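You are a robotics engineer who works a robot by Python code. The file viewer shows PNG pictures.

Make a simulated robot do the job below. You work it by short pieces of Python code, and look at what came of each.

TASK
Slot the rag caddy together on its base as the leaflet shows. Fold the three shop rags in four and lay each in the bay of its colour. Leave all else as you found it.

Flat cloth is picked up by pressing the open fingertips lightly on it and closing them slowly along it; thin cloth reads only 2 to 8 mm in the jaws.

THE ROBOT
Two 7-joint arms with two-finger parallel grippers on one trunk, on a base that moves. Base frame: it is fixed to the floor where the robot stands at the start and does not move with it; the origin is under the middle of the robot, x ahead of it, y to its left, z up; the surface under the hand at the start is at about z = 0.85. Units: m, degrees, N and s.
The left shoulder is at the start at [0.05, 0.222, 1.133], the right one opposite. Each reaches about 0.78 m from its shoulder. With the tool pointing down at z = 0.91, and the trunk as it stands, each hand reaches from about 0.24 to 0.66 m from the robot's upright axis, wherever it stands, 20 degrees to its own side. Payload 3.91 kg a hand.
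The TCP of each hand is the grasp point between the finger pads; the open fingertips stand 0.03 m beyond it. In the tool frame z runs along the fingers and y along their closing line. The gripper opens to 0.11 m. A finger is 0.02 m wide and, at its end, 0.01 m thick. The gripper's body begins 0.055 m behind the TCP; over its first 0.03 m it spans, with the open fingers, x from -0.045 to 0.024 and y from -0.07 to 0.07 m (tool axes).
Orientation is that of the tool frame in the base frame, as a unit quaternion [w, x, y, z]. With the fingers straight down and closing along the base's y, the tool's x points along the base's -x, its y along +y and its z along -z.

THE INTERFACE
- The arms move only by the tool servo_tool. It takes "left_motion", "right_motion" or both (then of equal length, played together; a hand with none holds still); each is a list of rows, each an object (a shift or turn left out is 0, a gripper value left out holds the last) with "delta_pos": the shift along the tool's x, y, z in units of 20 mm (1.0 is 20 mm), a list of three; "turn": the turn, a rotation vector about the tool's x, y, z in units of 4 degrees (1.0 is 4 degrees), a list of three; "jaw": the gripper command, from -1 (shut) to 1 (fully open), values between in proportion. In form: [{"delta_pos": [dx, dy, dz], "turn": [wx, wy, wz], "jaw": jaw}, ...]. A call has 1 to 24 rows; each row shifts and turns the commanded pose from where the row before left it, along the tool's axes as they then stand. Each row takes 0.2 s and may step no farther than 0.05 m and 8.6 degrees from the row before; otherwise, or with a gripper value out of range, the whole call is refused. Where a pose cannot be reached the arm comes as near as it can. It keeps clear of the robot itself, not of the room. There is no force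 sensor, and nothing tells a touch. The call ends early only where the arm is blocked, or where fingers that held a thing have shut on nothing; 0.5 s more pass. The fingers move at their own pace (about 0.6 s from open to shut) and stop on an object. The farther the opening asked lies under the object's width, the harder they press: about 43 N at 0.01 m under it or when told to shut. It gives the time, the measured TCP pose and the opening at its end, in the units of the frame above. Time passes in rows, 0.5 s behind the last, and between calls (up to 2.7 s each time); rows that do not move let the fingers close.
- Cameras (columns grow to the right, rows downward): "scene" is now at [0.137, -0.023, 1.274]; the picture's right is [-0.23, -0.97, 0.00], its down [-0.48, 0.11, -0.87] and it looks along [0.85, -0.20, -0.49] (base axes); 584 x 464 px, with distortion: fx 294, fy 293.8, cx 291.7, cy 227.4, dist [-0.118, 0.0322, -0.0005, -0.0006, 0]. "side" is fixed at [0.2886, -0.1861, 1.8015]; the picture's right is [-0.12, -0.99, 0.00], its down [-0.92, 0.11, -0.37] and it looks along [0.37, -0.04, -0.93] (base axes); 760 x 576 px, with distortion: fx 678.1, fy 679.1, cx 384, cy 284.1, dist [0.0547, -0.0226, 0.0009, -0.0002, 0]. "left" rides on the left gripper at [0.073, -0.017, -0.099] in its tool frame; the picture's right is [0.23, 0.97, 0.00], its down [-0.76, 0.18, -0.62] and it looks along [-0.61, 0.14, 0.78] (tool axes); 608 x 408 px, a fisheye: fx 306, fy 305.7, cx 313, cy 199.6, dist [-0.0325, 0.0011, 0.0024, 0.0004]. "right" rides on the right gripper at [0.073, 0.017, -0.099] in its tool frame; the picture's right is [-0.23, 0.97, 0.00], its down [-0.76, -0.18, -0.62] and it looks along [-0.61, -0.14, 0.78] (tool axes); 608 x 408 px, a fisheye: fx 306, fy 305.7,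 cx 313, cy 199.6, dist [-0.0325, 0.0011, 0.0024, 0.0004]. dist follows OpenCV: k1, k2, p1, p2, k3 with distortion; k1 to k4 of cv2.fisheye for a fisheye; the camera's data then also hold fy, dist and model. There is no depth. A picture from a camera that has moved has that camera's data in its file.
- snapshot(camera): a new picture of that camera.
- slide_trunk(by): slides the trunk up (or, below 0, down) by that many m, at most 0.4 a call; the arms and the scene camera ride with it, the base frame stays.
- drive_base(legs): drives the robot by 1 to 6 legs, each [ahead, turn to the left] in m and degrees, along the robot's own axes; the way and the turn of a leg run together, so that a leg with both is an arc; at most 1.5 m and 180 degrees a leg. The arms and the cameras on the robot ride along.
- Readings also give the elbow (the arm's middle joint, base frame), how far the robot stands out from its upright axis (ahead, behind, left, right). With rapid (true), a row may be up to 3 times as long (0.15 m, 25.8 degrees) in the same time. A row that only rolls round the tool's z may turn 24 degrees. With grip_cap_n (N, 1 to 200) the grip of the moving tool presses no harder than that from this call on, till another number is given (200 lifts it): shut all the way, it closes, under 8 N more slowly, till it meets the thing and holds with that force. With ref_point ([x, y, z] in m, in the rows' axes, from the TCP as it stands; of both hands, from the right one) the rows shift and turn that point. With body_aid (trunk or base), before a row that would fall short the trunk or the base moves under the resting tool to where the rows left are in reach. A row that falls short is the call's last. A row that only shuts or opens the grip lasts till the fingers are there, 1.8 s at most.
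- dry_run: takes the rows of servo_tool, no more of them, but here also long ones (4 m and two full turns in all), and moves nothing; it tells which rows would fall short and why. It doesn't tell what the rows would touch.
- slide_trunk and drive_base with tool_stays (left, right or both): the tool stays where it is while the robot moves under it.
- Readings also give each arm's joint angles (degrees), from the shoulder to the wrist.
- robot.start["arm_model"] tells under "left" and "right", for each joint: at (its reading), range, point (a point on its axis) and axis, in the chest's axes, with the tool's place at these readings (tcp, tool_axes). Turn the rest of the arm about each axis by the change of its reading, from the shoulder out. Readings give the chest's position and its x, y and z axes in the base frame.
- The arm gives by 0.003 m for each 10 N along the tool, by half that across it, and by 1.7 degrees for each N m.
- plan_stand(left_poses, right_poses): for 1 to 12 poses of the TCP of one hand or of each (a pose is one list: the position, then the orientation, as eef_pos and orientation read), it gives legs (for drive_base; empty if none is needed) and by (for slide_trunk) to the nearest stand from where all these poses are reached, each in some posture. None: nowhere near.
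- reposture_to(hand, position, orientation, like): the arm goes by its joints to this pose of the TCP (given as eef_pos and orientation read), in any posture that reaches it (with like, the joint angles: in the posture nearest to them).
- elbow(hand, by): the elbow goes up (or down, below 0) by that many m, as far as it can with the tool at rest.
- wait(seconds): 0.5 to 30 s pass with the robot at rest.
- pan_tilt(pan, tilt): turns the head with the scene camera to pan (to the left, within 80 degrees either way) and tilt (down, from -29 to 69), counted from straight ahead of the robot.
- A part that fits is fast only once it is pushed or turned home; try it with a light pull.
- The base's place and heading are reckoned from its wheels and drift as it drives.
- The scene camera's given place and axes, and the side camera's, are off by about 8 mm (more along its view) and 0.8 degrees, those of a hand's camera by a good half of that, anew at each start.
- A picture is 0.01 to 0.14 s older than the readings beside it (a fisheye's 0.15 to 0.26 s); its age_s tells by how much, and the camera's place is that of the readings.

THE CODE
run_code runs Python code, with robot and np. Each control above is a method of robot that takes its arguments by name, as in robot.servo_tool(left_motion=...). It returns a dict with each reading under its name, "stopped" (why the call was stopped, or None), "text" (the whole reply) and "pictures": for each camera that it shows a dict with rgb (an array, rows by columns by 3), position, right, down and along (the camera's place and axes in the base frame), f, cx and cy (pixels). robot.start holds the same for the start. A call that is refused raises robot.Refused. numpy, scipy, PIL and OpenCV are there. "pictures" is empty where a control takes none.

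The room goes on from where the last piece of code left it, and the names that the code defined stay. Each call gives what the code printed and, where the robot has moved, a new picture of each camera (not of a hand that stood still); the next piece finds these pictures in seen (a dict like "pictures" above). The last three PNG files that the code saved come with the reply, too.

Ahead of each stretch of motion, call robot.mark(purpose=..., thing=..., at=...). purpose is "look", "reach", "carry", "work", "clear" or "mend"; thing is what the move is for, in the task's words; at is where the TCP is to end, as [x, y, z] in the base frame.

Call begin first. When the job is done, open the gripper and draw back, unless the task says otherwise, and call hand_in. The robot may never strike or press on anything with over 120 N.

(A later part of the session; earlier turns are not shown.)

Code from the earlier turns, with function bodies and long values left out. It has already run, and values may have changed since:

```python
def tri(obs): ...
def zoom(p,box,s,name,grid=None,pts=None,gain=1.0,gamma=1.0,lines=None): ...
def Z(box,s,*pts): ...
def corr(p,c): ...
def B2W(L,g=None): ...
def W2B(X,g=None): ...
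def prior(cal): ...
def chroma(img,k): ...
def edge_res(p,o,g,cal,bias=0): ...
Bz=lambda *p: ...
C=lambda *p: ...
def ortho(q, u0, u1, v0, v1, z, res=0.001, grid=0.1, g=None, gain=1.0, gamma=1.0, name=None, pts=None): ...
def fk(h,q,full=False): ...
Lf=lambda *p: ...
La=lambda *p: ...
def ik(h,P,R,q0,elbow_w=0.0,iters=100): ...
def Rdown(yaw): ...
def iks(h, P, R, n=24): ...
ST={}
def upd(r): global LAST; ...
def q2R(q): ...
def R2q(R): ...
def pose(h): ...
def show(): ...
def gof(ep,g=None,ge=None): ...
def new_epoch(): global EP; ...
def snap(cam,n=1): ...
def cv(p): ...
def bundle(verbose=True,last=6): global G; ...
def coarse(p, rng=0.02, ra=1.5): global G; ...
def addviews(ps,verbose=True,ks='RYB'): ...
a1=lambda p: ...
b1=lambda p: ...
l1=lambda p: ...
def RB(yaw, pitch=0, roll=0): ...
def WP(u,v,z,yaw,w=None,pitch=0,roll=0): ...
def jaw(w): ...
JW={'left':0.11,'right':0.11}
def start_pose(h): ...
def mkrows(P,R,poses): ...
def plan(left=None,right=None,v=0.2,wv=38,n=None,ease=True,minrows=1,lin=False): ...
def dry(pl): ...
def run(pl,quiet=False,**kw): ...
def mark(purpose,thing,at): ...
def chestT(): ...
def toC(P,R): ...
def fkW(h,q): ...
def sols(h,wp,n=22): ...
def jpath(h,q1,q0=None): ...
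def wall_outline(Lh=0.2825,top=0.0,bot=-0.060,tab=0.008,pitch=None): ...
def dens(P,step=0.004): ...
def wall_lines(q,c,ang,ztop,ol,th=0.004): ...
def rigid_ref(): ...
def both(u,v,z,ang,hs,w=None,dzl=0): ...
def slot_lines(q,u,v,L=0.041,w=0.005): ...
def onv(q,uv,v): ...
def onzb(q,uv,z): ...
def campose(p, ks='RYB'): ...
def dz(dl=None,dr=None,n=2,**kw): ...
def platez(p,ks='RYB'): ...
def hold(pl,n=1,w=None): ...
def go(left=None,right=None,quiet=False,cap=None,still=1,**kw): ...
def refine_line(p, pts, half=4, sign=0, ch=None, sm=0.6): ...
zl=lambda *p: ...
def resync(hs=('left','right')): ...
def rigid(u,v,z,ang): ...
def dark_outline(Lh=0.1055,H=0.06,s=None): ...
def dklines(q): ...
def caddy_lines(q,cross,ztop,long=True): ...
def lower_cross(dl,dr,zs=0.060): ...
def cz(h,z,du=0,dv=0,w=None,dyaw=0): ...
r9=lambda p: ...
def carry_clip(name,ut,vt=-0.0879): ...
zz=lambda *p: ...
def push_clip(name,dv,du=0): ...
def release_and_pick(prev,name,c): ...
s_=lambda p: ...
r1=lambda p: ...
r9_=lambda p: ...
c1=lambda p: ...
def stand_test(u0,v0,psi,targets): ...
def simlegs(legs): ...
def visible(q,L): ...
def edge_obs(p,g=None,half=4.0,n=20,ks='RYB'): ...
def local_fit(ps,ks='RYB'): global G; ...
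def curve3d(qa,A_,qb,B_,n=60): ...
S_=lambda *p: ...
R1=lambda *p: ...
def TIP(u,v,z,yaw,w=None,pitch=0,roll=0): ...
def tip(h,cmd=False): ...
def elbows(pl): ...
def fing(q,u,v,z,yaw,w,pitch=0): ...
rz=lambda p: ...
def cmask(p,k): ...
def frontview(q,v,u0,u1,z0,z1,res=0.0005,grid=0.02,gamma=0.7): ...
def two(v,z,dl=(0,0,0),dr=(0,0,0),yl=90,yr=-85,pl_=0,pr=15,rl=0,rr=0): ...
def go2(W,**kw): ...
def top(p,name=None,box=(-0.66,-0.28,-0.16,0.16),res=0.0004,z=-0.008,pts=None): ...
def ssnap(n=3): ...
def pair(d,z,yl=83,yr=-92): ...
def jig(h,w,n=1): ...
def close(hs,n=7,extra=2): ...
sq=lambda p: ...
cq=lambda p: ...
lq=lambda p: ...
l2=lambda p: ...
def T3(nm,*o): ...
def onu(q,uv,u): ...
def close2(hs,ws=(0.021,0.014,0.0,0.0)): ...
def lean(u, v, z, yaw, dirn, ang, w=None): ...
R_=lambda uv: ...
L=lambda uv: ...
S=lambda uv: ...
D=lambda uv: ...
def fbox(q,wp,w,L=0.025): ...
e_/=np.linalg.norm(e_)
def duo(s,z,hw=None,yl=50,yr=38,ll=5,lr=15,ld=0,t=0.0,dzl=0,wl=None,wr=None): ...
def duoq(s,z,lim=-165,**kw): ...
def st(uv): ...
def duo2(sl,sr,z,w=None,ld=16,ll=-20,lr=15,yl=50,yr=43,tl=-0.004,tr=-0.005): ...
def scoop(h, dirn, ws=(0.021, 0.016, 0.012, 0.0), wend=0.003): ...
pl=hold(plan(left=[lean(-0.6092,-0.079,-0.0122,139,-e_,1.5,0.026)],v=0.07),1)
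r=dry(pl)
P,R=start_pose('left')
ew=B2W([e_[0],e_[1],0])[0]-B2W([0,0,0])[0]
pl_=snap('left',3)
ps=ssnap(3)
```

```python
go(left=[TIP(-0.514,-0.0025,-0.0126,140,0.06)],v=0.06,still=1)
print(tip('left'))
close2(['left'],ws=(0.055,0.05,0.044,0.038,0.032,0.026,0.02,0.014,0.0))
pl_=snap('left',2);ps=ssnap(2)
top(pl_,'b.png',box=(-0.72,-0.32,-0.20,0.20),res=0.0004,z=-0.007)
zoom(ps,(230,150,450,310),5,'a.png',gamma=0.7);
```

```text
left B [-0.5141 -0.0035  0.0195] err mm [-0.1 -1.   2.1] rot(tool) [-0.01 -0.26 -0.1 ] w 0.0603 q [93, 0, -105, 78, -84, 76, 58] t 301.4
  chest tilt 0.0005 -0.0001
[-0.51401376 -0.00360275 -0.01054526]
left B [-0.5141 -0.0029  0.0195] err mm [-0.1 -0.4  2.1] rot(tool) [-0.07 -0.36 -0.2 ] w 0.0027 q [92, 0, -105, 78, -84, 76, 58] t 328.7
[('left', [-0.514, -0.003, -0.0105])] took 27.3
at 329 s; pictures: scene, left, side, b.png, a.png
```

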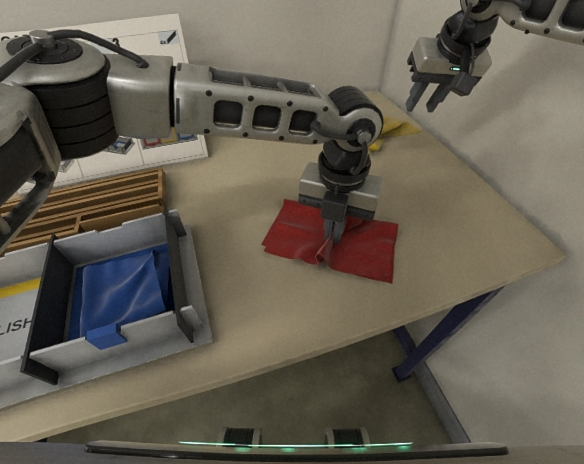

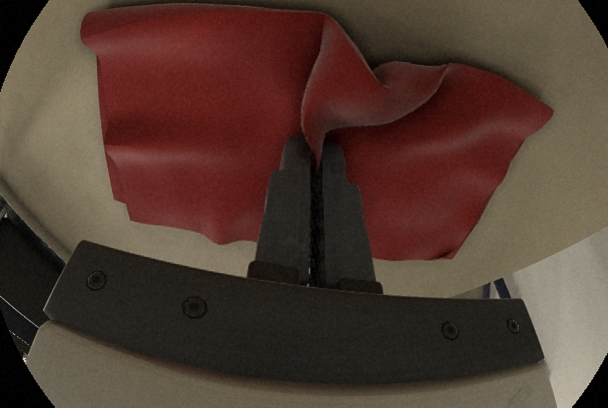

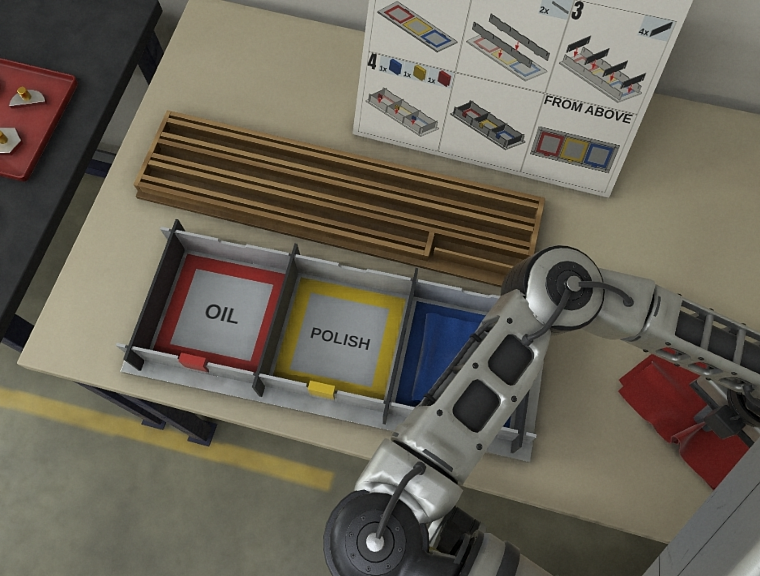

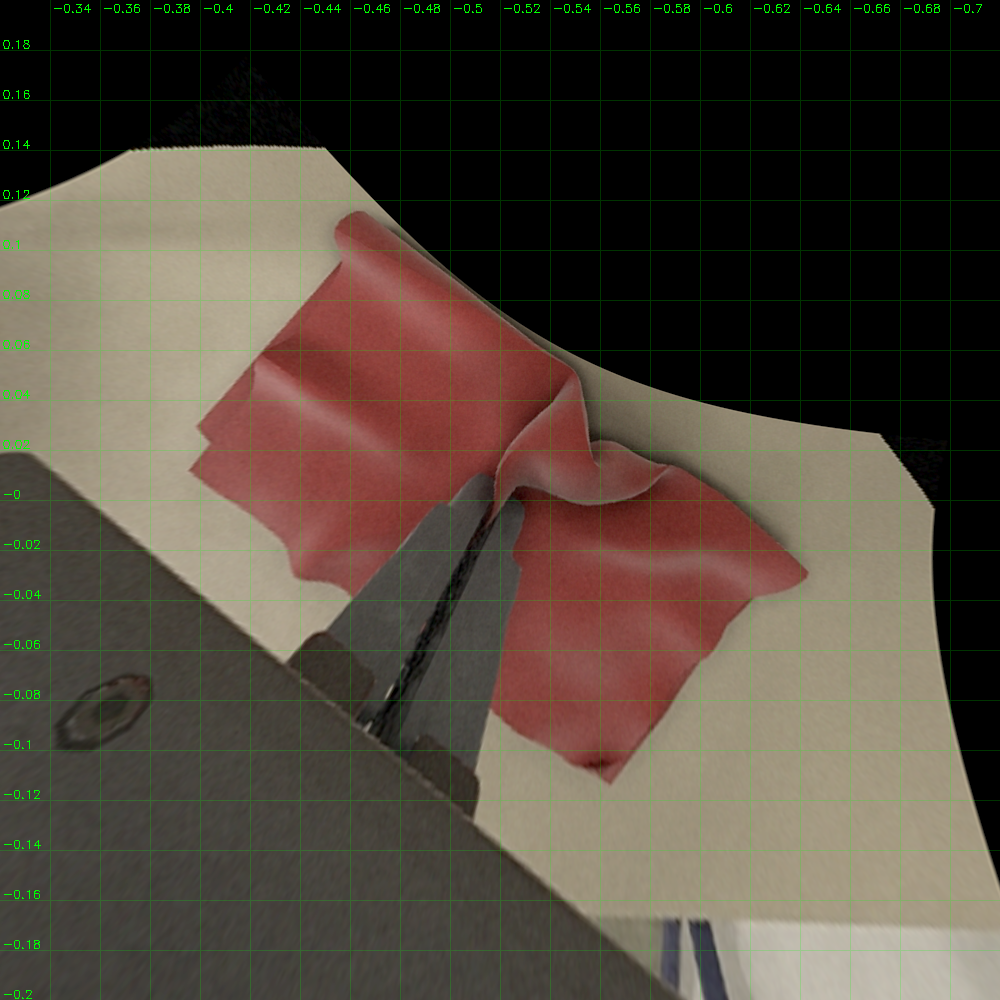

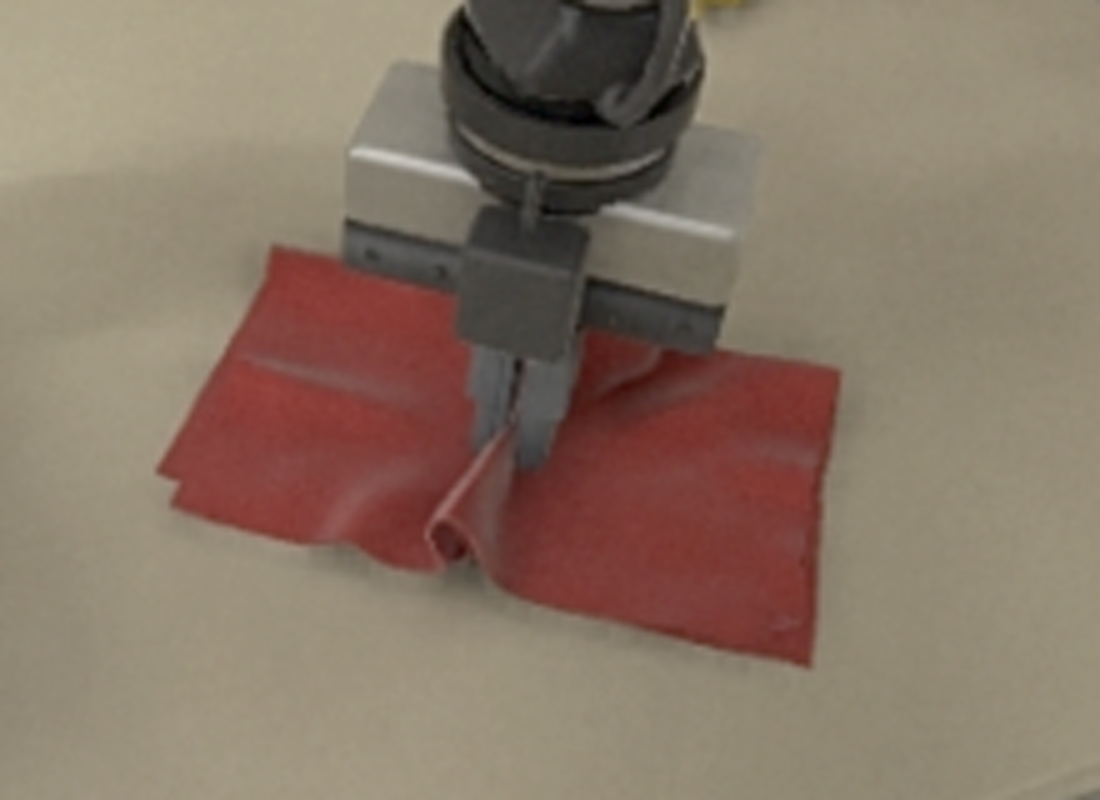

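```python
mark('work','red rag',[-0.45,0.0,0.21])
go(left=[TIP(-0.514,-0.003,0.05,140),TIP(-0.505,-0.002,0.12,142),TIP(-0.44,0.0,0.175,150)],v=[0.09,0.12,0.15],still=3)
pl_=snap('left',1);ps=ssnap(1);psd=snap('side',1);pr=snap('right',1)
zoom(pl_,(150,0,480,300),3,'b.png',gamma=0.7)
zoom(ps,(220,100,380,280),5,'a.png',gamma=0.7)
zoom(psd,(600,290,760,480),5,'c.png',gamma=0.7);
```

```text
left B [-0.44   -0.0008  0.2053] err mm [ 0.  -0.8  0.3] rot(tool) [ 0.32 -0.4   0.01] w 0.0027 q [111, 15, -92, 92, -69, 93, 68] t 331.6
  chest tilt 0.0 -0.0001
at 333 s; pictures: scene, left, side, b.png, a.png, c.png
```

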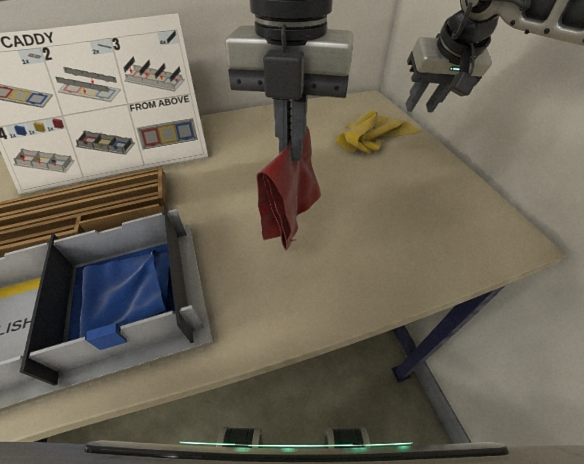

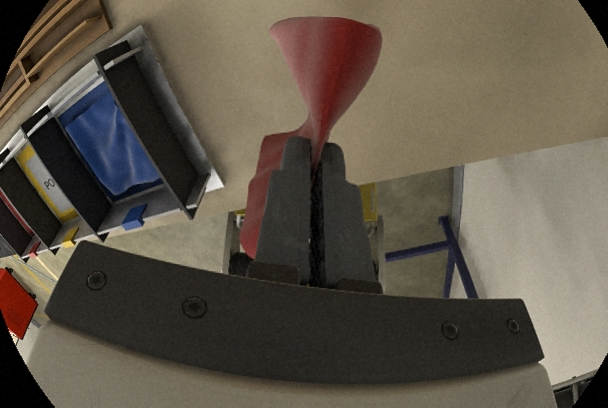

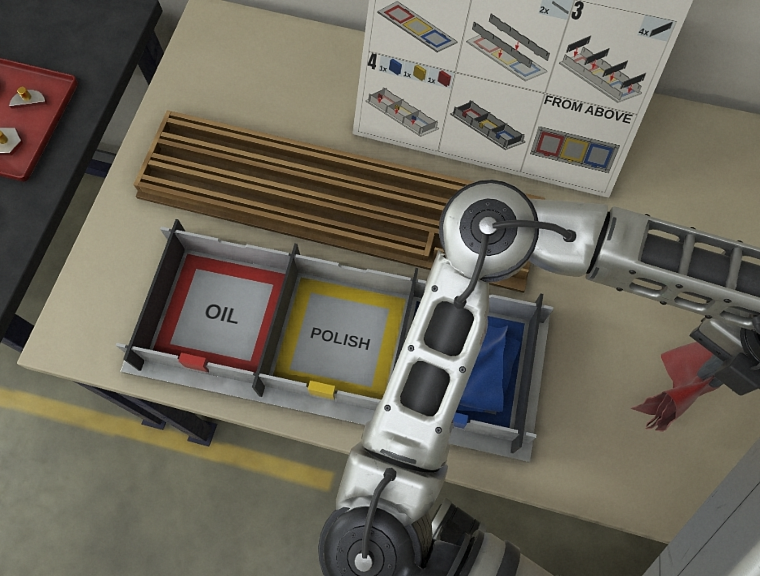

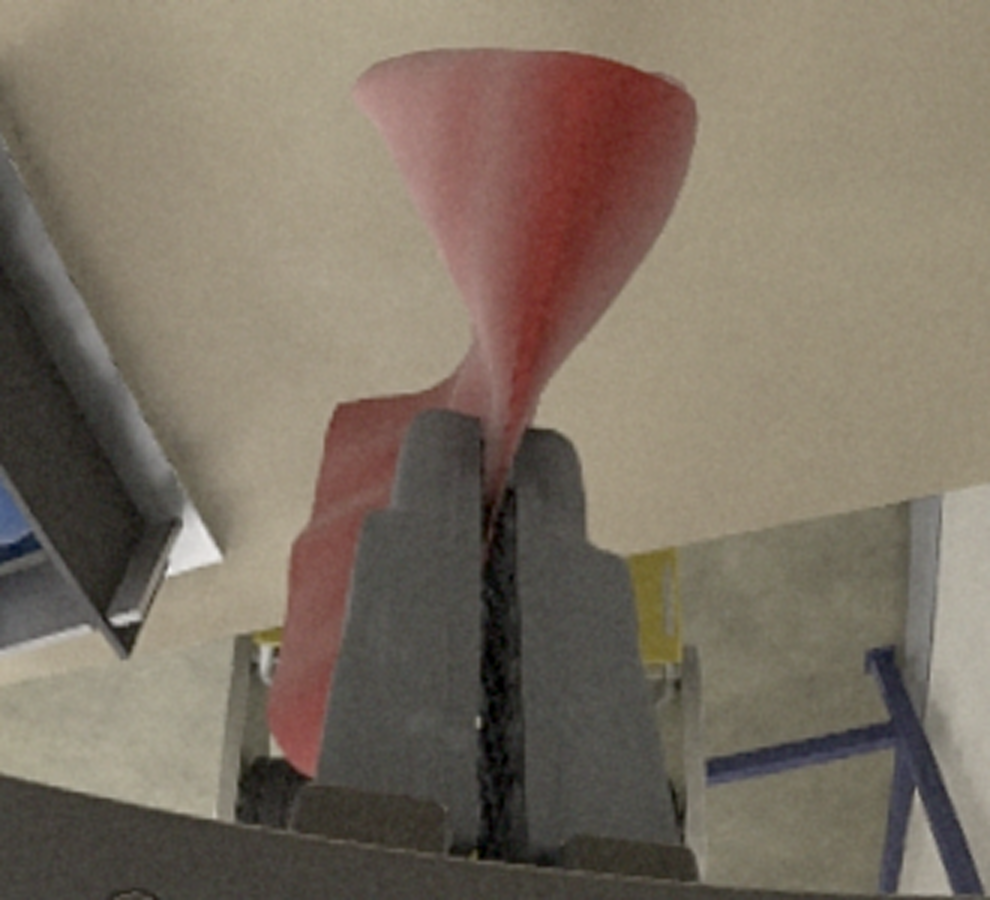

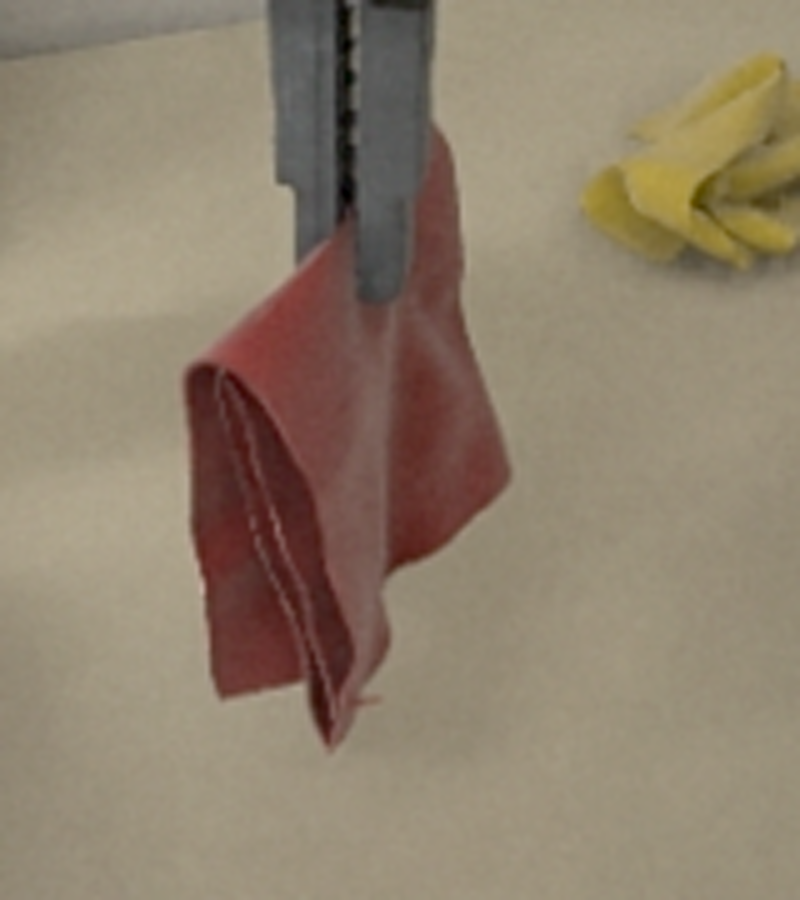

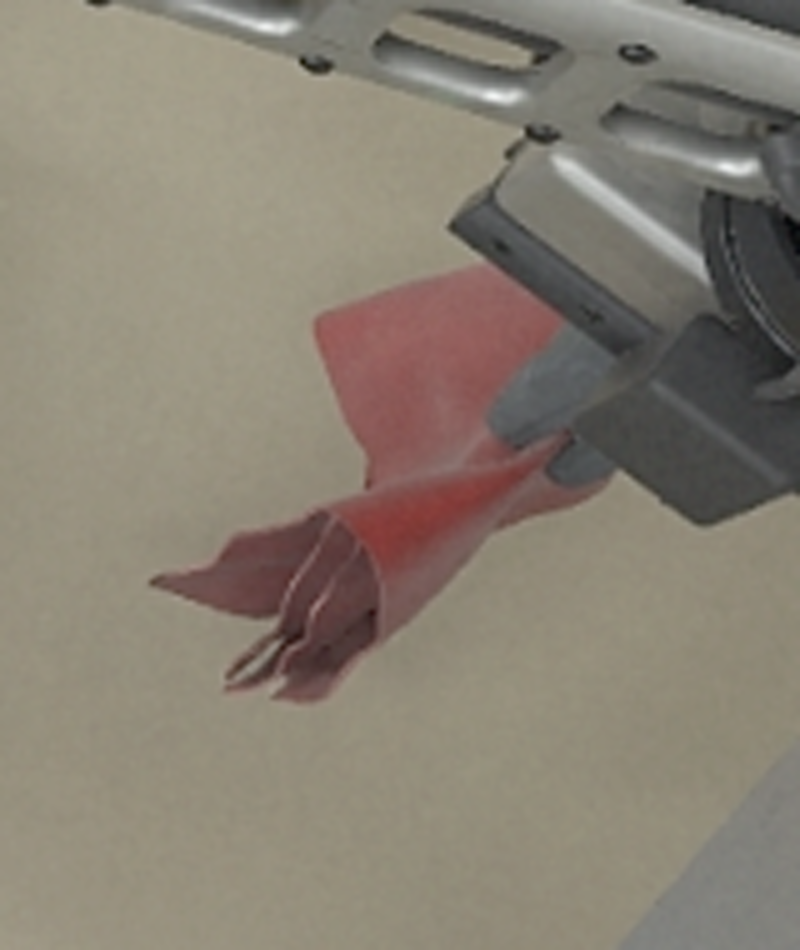

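```python
pl_=snap('left',2);ps=ssnap(2);psd=snap('side',2)
qs,qd,ql=cv(ps),cv(psd),cv(pl_)
S=lambda uv:(qs,(220,100),5,uv); D=lambda uv:(qd,(600,290),5,uv); L=lambda uv:(ql,(150,0),3,uv)
P,R=pose('left');Tp=P+0.03*R[:,2]
def rel(X): print('     tool x,y,z from tips',((B2W(X)[0]-Tp)@R).round(3))
rel(T3('tube +e',D((318,322)),L((357,90))))
rel(T3('tube -e',S((512,470)),L((680,80))))
rel(T3('outer +e',S((222,697)),D((150,582)),L((335,405))))
rel(T3('inner',S((330,750)),D((228,688))))
rel(T3('outer -e',S((380,700)),D((275,695))))
rel(T3('ridge end free',S((208,362)),D((335,512))))
print('tool y in B',(W2B(P+R[:,1])-W2B(P)).round(2),'x',(W2B(P+R[:,0])-W2B(P)).round(2))
zoom(ps,(220,100,380,280),5,'a.png',gamma=0.7);zoom(psd,(600,290,760,480),5,'c.png',gamma=0.7);
```

```text
tube +e [-0.4257  0.0506  0.0751] [[-0.6, -1.0], [1.7, 0.9]]
     tool x,y,z from tips [ 0.038 -0.037  0.1  ]
tube -e [-0.5022  0.0305  0.0699] [[-2.0, 0.3], [4.2, 0.5]]
     tool x,y,z from tips [0.059 0.039 0.105]
outer +e [-0.3901 -0.0286  0.0742] [[-1.8, -0.4], [0.0, 0.4], [2.6, -0.3]]
     tool x,y,z from tips [-0.048 -0.029  0.102]
inner [-0.4165 -0.0467  0.0594] [[-0.3, 0.2], [0.4, -0.0]]
     tool x,y,z from tips [-0.05   0.003  0.116]
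outer -e [-0.4264 -0.0494  0.0764] [[-2.8, 1.8], [3.9, 0.2]]
     tool x,y,z from tips [-0.048  0.013  0.099]
ridge end free [-0.3948 -0.0341  0.1875] [[-1.5, 0.9], [1.8, 0.1]]
     tool x,y,z from tips [-0.051 -0.022 -0.012]
tool y in B [[-0.87 -0.5  -0.01]] x [[-0.5   0.87 -0.01]]
at 333 s; pictures: a.png, c.png
```

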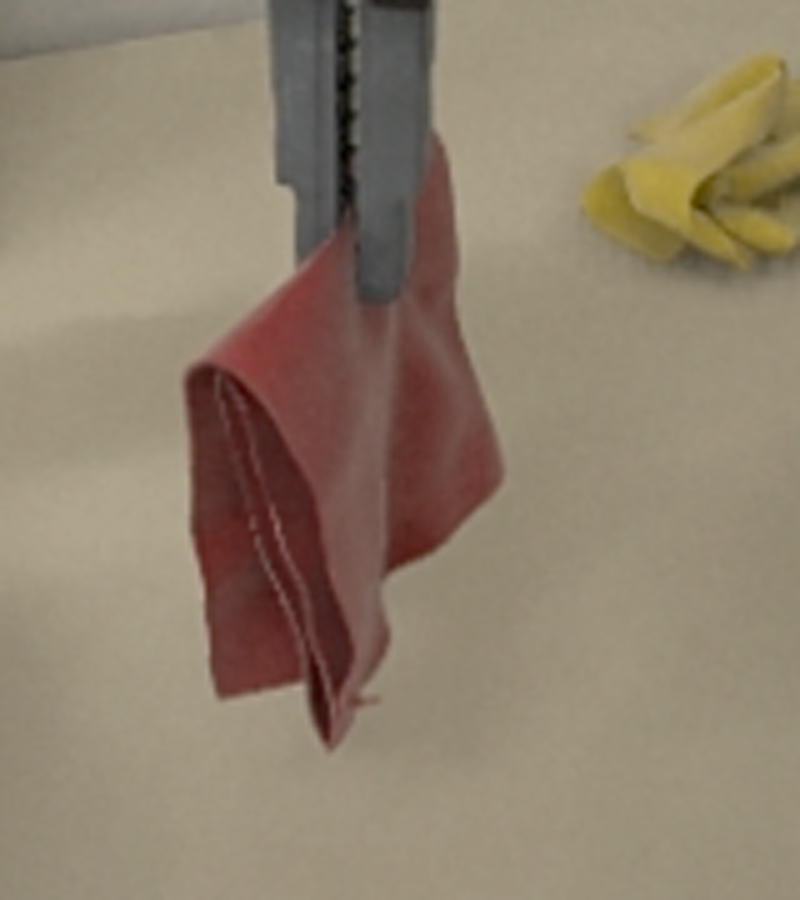

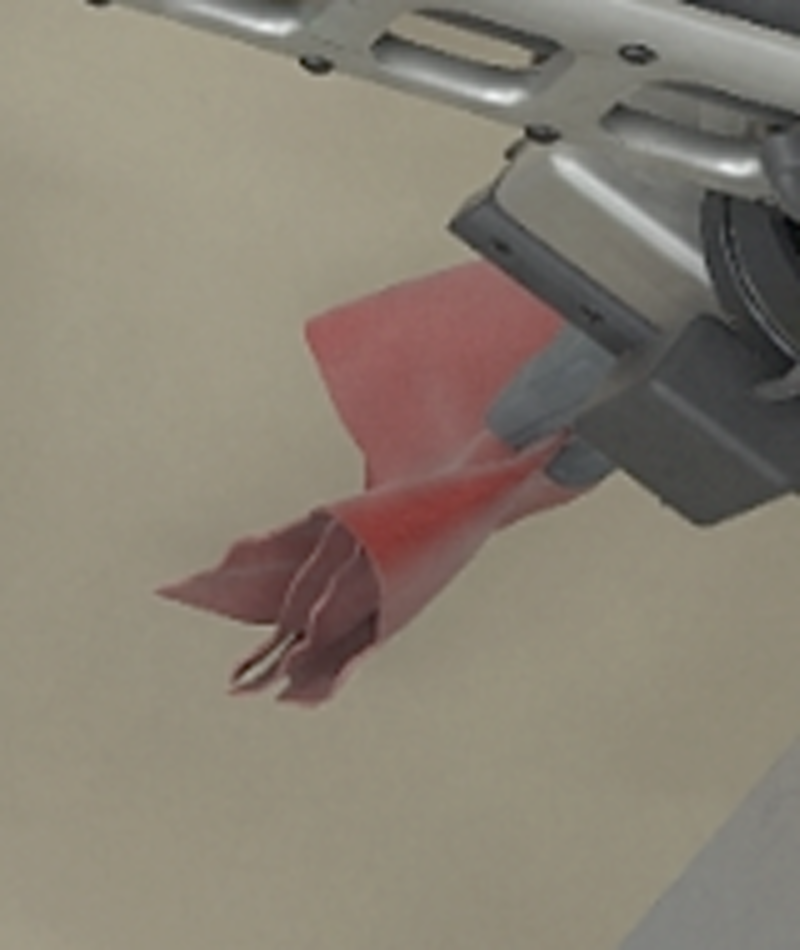

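```python
mark('carry','red rag',[0.13,0.0,0.055])
mu=(-1,0)
Wp=[TIP(-0.30,0.01,0.215,160),TIP(0.0,0.02,0.22,172),TIP(0.24,0.005,0.21,180),lean(0.318,0,0.165,180,mu,4),lean(0.285,0,0.118,180,mu,14),lean(0.245,0,0.093,180,mu,22),lean(0.205,0,0.072,180,mu,27)]
pl=hold(plan(left=Wp,v=[0.2,0.25,0.22,0.13,0.09,0.08,0.08]),2)
for p_ in pl['left'][::4]:
    o=[q for sw,q in sols('left',p_) if round(sw)==90 and q[0]>0]
    print(W2B(p_[0])[0].round(3),[np.round(q).astype(int).tolist() for q in o],[W2B(fkW('left',q)[2][3])[0].round(2) for q in o])
r=dry(pl)
```

```text
[-0.422  0.002  0.213] [[103, 18, -81, 95, -76, 102, 72]] [array([-0.14,  0.03,  0.34])]
[-0.273  0.011  0.246] [[113, 46, -83, 114, -66, 104, 74]] [array([0.  , 0.01, 0.36])]
[-0.081  0.019  0.25 ] [] []
[0.102 0.016 0.248] [[55, 118, -37, 106, -68, 105, 14]] [array([ 0.17, -0.25,  0.36])]
[0.251 0.004 0.238] [[59, 120, -50, 81, -77, 105, -12]] [array([ 0.18, -0.26,  0.35])]
[0.313 0.    0.184] [[68, 118, -63, 75, -88, 98, -20]] [array([ 0.18, -0.26,  0.32])]
[0.264 0.    0.137] [[81, 121, -77, 99, -101, 94, -2]] [array([ 0.18, -0.29,  0.3 ])]
[0.211 0.    0.108] [[88, 120, -87, 114, -112, 97, 13]] [array([ 0.19, -0.28,  0.28])]
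[ 0.191 -0.     0.099] [[90, 119, -90, 118, -116, 99, 18]] [array([ 0.19, -0.28,  0.27])]
33 rows; left hand would fall short: row 8, 9, 10, 11, 12, 13, 14, 15, 16, 17, 18, 19, 20, 21, 22, 23, 24 (row 8: joint 1, 6 at its end (1 is at the shoulder); short by 0.064 m and 3.0 degrees; another posture of the arm reaches the last pose; with body_aid the robot looks for a place from which the rows are in reach)
at 333 s; pictures: scene, side
```

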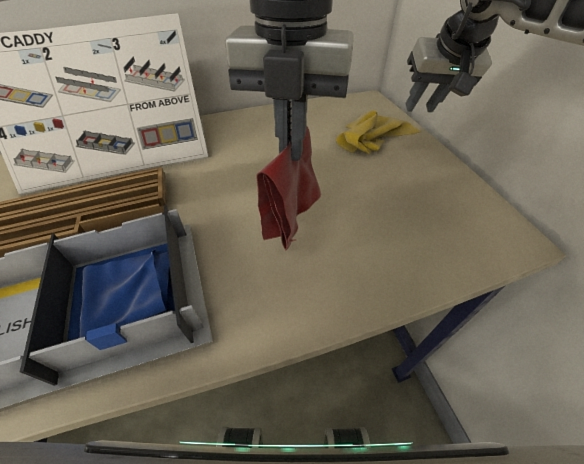

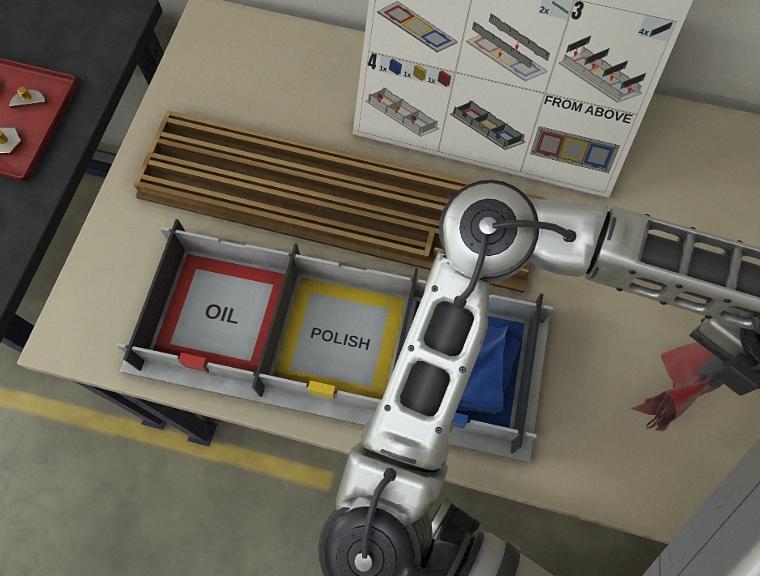

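```python
def carry(z,ln,dirn,v=0.02):
    return [lean(-0.30,0.01,z+0.01,160,dirn,ln*0.6),lean(-0.1,v,z,170,dirn,ln),lean(0.1,v,z,176,dirn,ln),lean(0.25,0.005,z,180,dirn,ln*0.5),lean(0.318,0,0.165,180,mu,4),lean(0.285,0,0.118,180,mu,14),lean(0.245,0,0.093,180,mu,22),lean(0.205,0,0.072,180,mu,27)]
for z,ln,dirn,v in[(0.19,25,(1,0),0.02),(0.19,35,(1,-0.5),0.02),(0.19,25,(0,-1),0.08),(0.19,0,(1,0),0.12),(0.19,25,(1,0),0.12),(0.19,40,(1,0),0.06)]:
    pl=hold(plan(left=carry(z,ln,dirn,v),v=[0.2,0.25,0.25,0.22,0.13,0.09,0.08,0.08]),2)
    print(z,ln,dirn,v);r=dry(pl)
print(ST['left_joint angles'],W2B(ST['left_elbow']))
```

```text
0.19 25 (1, 0) 0.02
32 rows; every row is in reach
0.19 35 (1, -0.5) 0.02
32 rows; every row is in reach
0.19 25 (0, -1) 0.08
33 rows; every row is in reach
0.19 0 (1, 0) 0.12
35 rows; left hand would fall short: row 10, 11, 12, 13, 14, 15, 16, 17, 18, 19, 20, 21, 22, 23, 24 (row 10: joint 1, 3, 6 at its end (1 is at the shoulder); short by 0.011 m and 0.0 degrees; another posture of the arm reaches the last pose; with body_aid the robot looks for a place from which the rows are in reach)
0.19 25 (1, 0) 0.12
36 rows; every row is in reach
0.19 40 (1, 0) 0.06
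33 rows; every row is in reach
[111.2, 14.9, -92.0, 92.0, -69.2, 93.2, 68.0] [[-0.15424857  0.02043535  0.37445444]]
at 333 s; pictures: scene, side
```

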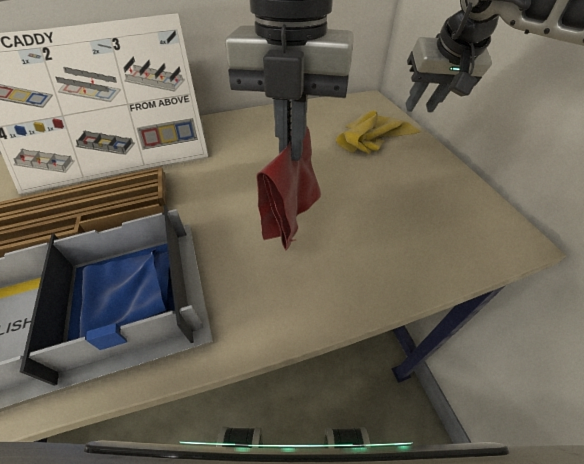

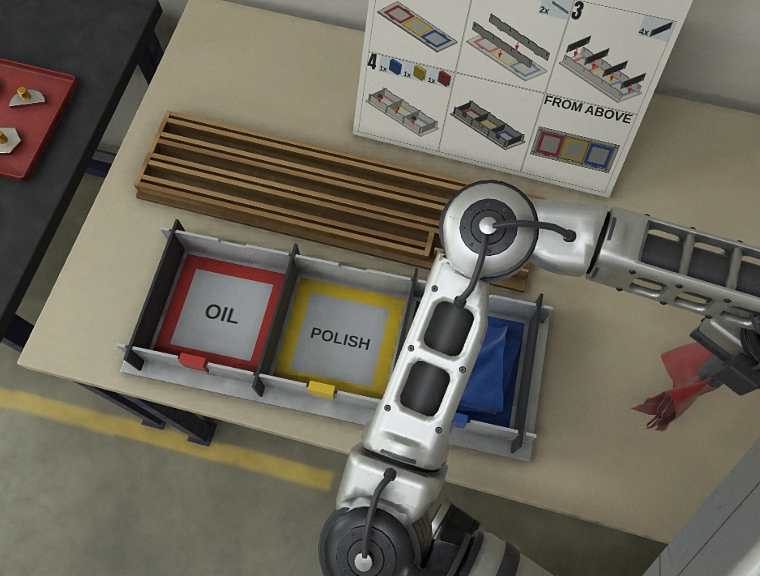

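```python
Wp=carry(0.193,25,(1,0),0.02)[:5]
pl=hold(plan(left=Wp,v=[0.2,0.24,0.24,0.2,0.12]),2);r=dry(pl)
if 'short' not in r['text']:
    run(pl);print(W2B(ST['left_elbow']))
    pl_=snap('left',1);psd=snap('side',1)
    zoom(pl_,(120,0,520,300),3,'b.png',gamma=0.7)
```

```text
22 rows; every row is in reach
left B [ 0.3155 -0.0019  0.198 ] err mm [-0.4 -1.9  3. ] rot(tool) [ 0.28 -0.13  0.23] w 0.0027 q [53, 121, -59, 72, -77, 93, -23] t 337.1
[[ 0.17274536 -0.25835484  0.36035444]]
at 338 s; pictures: scene, left, side, b.png
```

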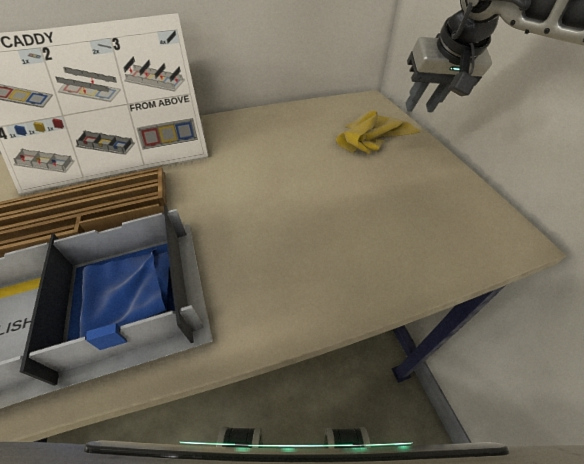

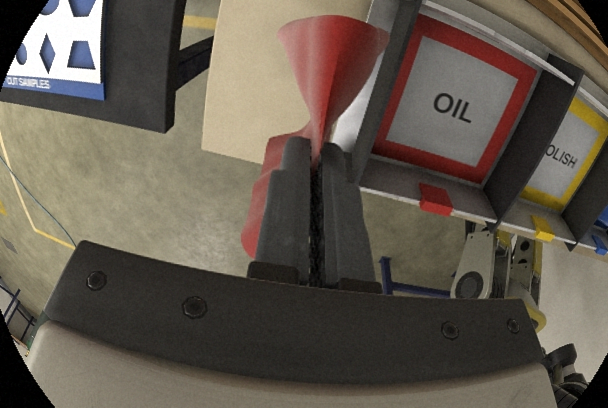

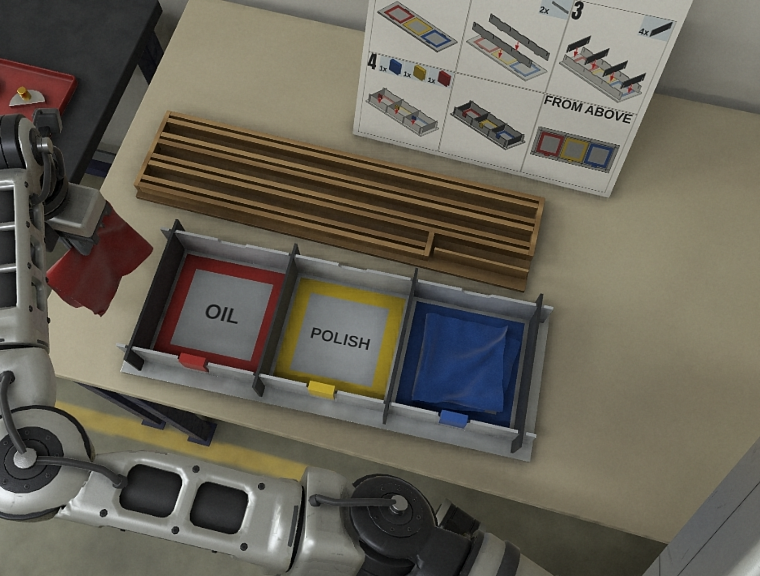

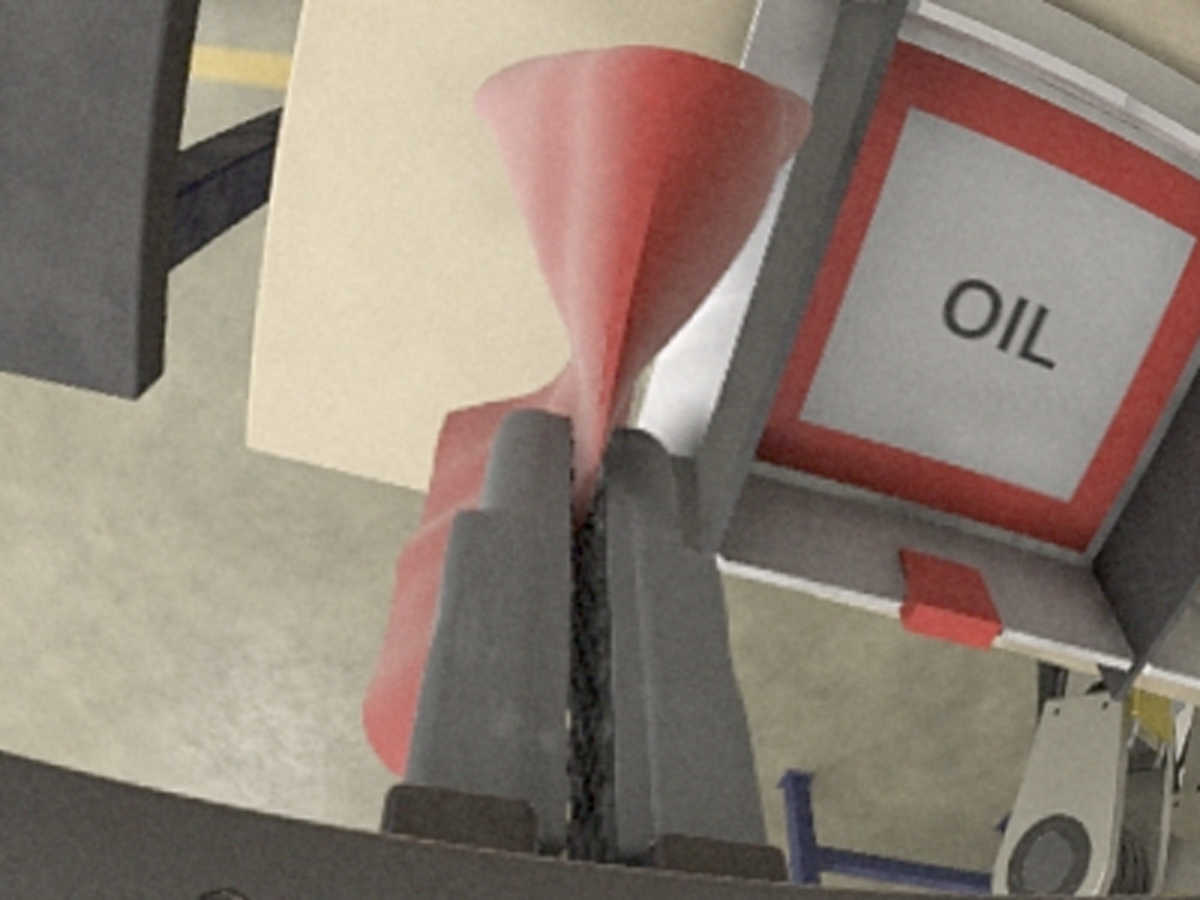

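```python
ql=cv(pl_)
print(onzb(ql,Z((120,0),3,(897,40),(757,458),(1085,552)),0.0).round(4))
Wp=[lean(0.316,0.002,0.135,180,mu,8),lean(0.285,0.002,0.108,180,mu,16),lean(0.245,0.002,0.090,180,mu,22),lean(0.205,0.002,0.072,180,mu,26),lean(0.178,0.002,0.056,180,mu,26)]
pl=hold(plan(left=Wp,v=0.085),2);r=dry(pl)
if 'short' not in r['text']:
    run(pl);print(W2B(ST['left_elbow']))
    pl_=snap('left',2);psd=snap('side',2)
    zoom(pl_,(60,0,520,300),3,'b.png',gamma=0.7);zoom(psd,(110,200,320,400),5,'c.png',gamma=0.7)
```

```text
[[ 0.2473  0.0781  0.    ]
 [ 0.2458 -0.0801  0.    ]
 [ 0.0968 -0.0798  0.    ]]
15 rows; every row is in reach
left B [0.1646 0.0002 0.0851] err mm [-0.3 -1.8  2.1] rot(tool) [ 0.07 -0.4  -0.02] w 0.0027 q [46, 121, -66, 122, -104, 78, 31] t 341.6
[[ 0.16873478 -0.24851028  0.37045444]]
at 342 s; pictures: scene, left, side, b.png, c.png
```

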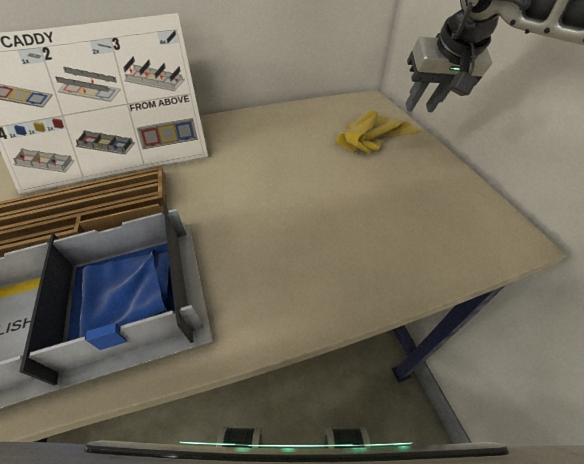

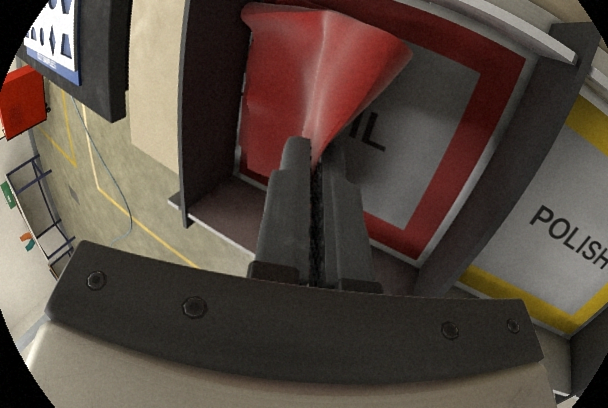

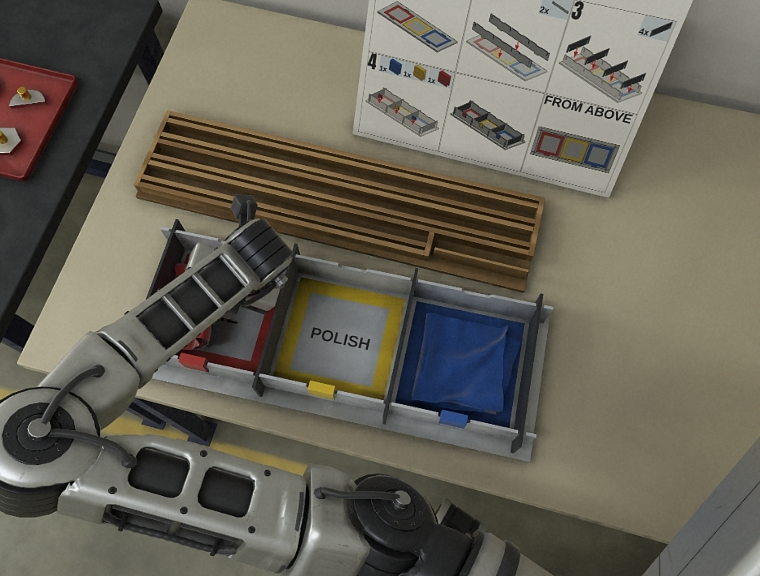

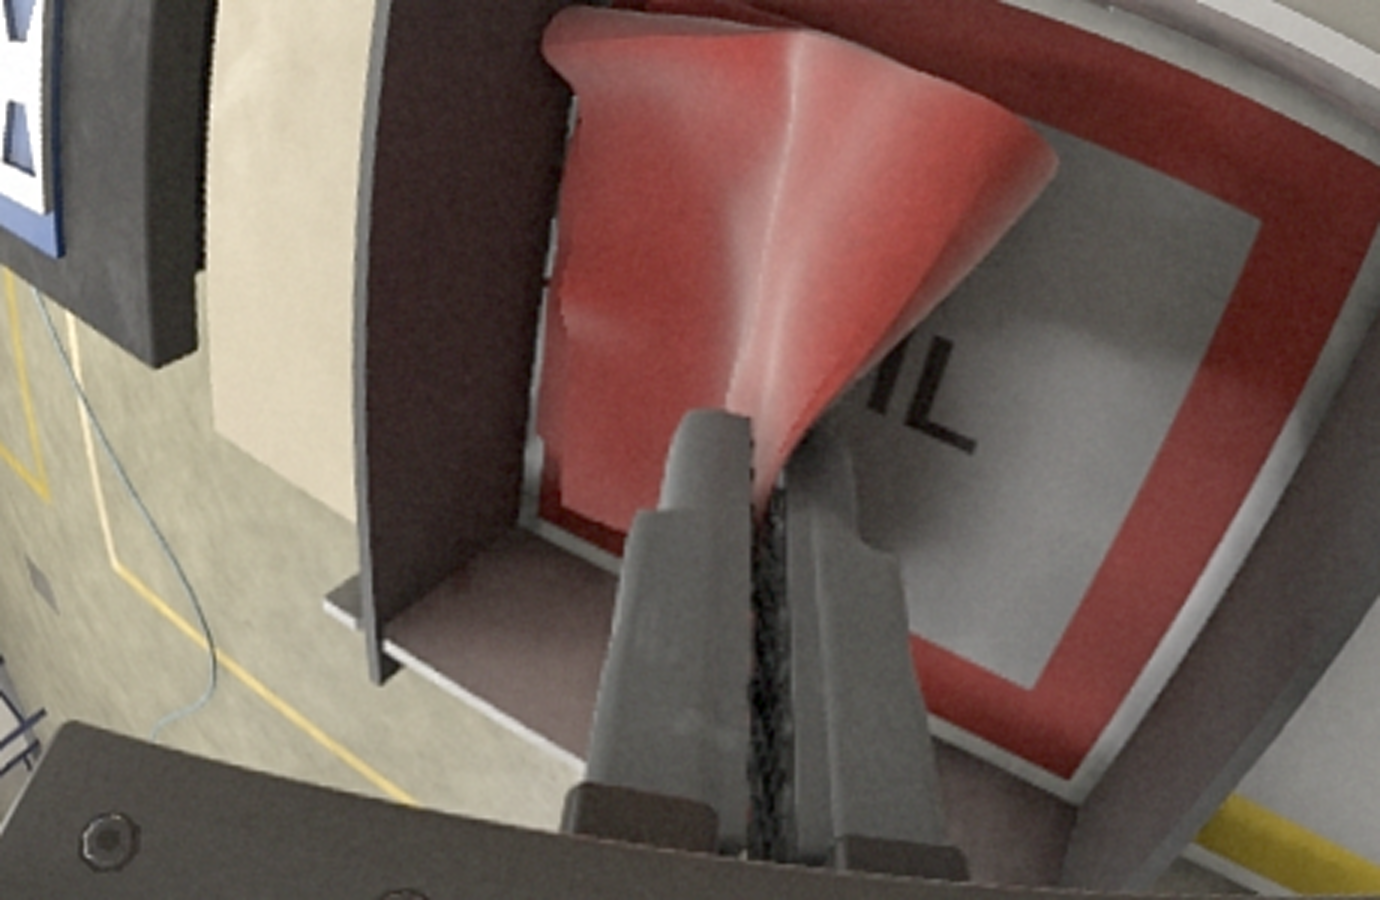

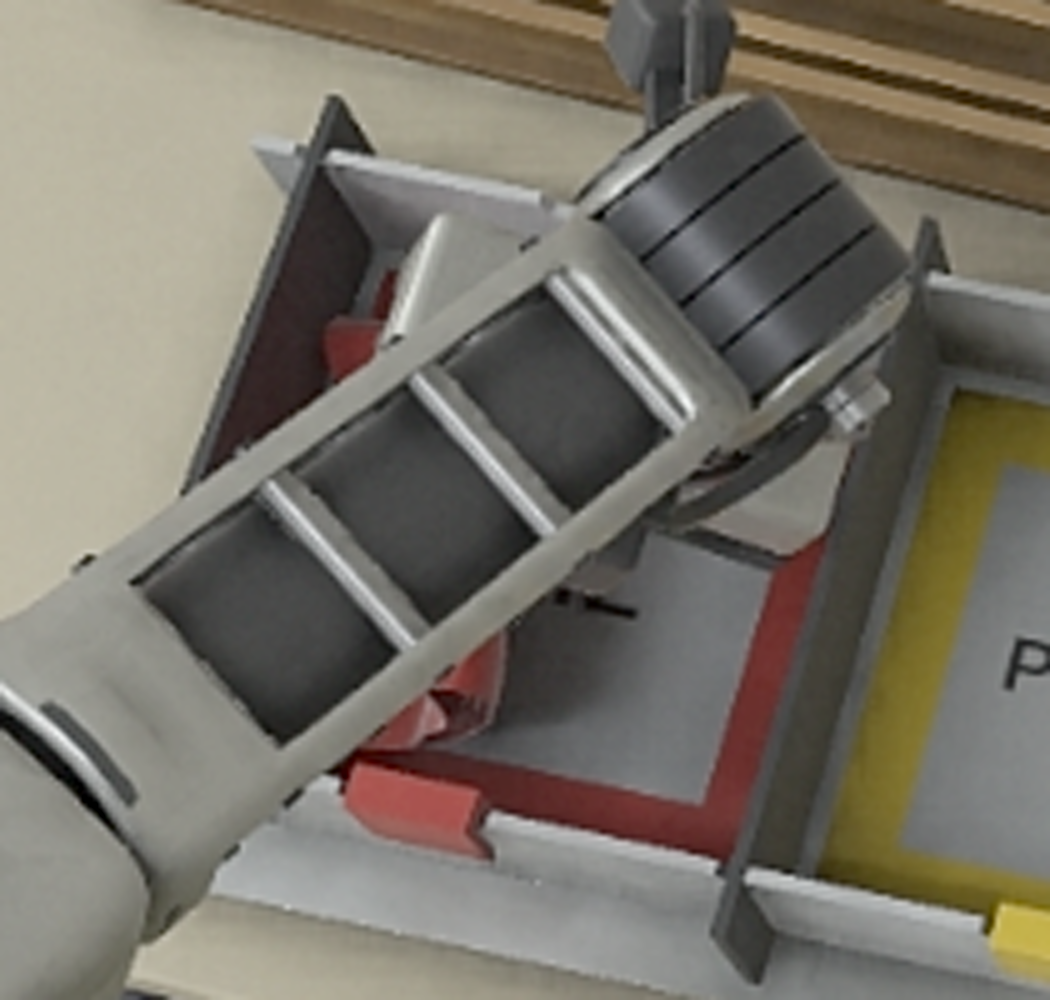

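```python
Wp=[lean(0.155,0.003,0.041,180,mu,23),lean(0.137,0.003,0.026,180,mu,18)]
pl=hold(plan(left=Wp,v=0.07),2);r=dry(pl)
if 'short' not in r['text']:
    run(pl);print(W2B(ST['left_elbow']))
    pl_=snap('left',2);psd=snap('side',2)
    zoom(pl_,(60,0,520,300),3,'b.png',gamma=0.7);zoom(psd,(110,200,320,400),5,'c.png',gamma=0.7)
```

```text
7 rows; every row is in reach
left B [0.128  0.0014 0.0566] err mm [ 0.2 -1.6  2. ] rot(tool) [ 0.36 -0.39  0.04] w 0.0027 q [48, 117, -70, 123, -101, 75, 34] t 343.1
[[ 0.17421054 -0.23876267  0.35445444]]
at 343 s; pictures: scene, left, side, b.png, c.png
```

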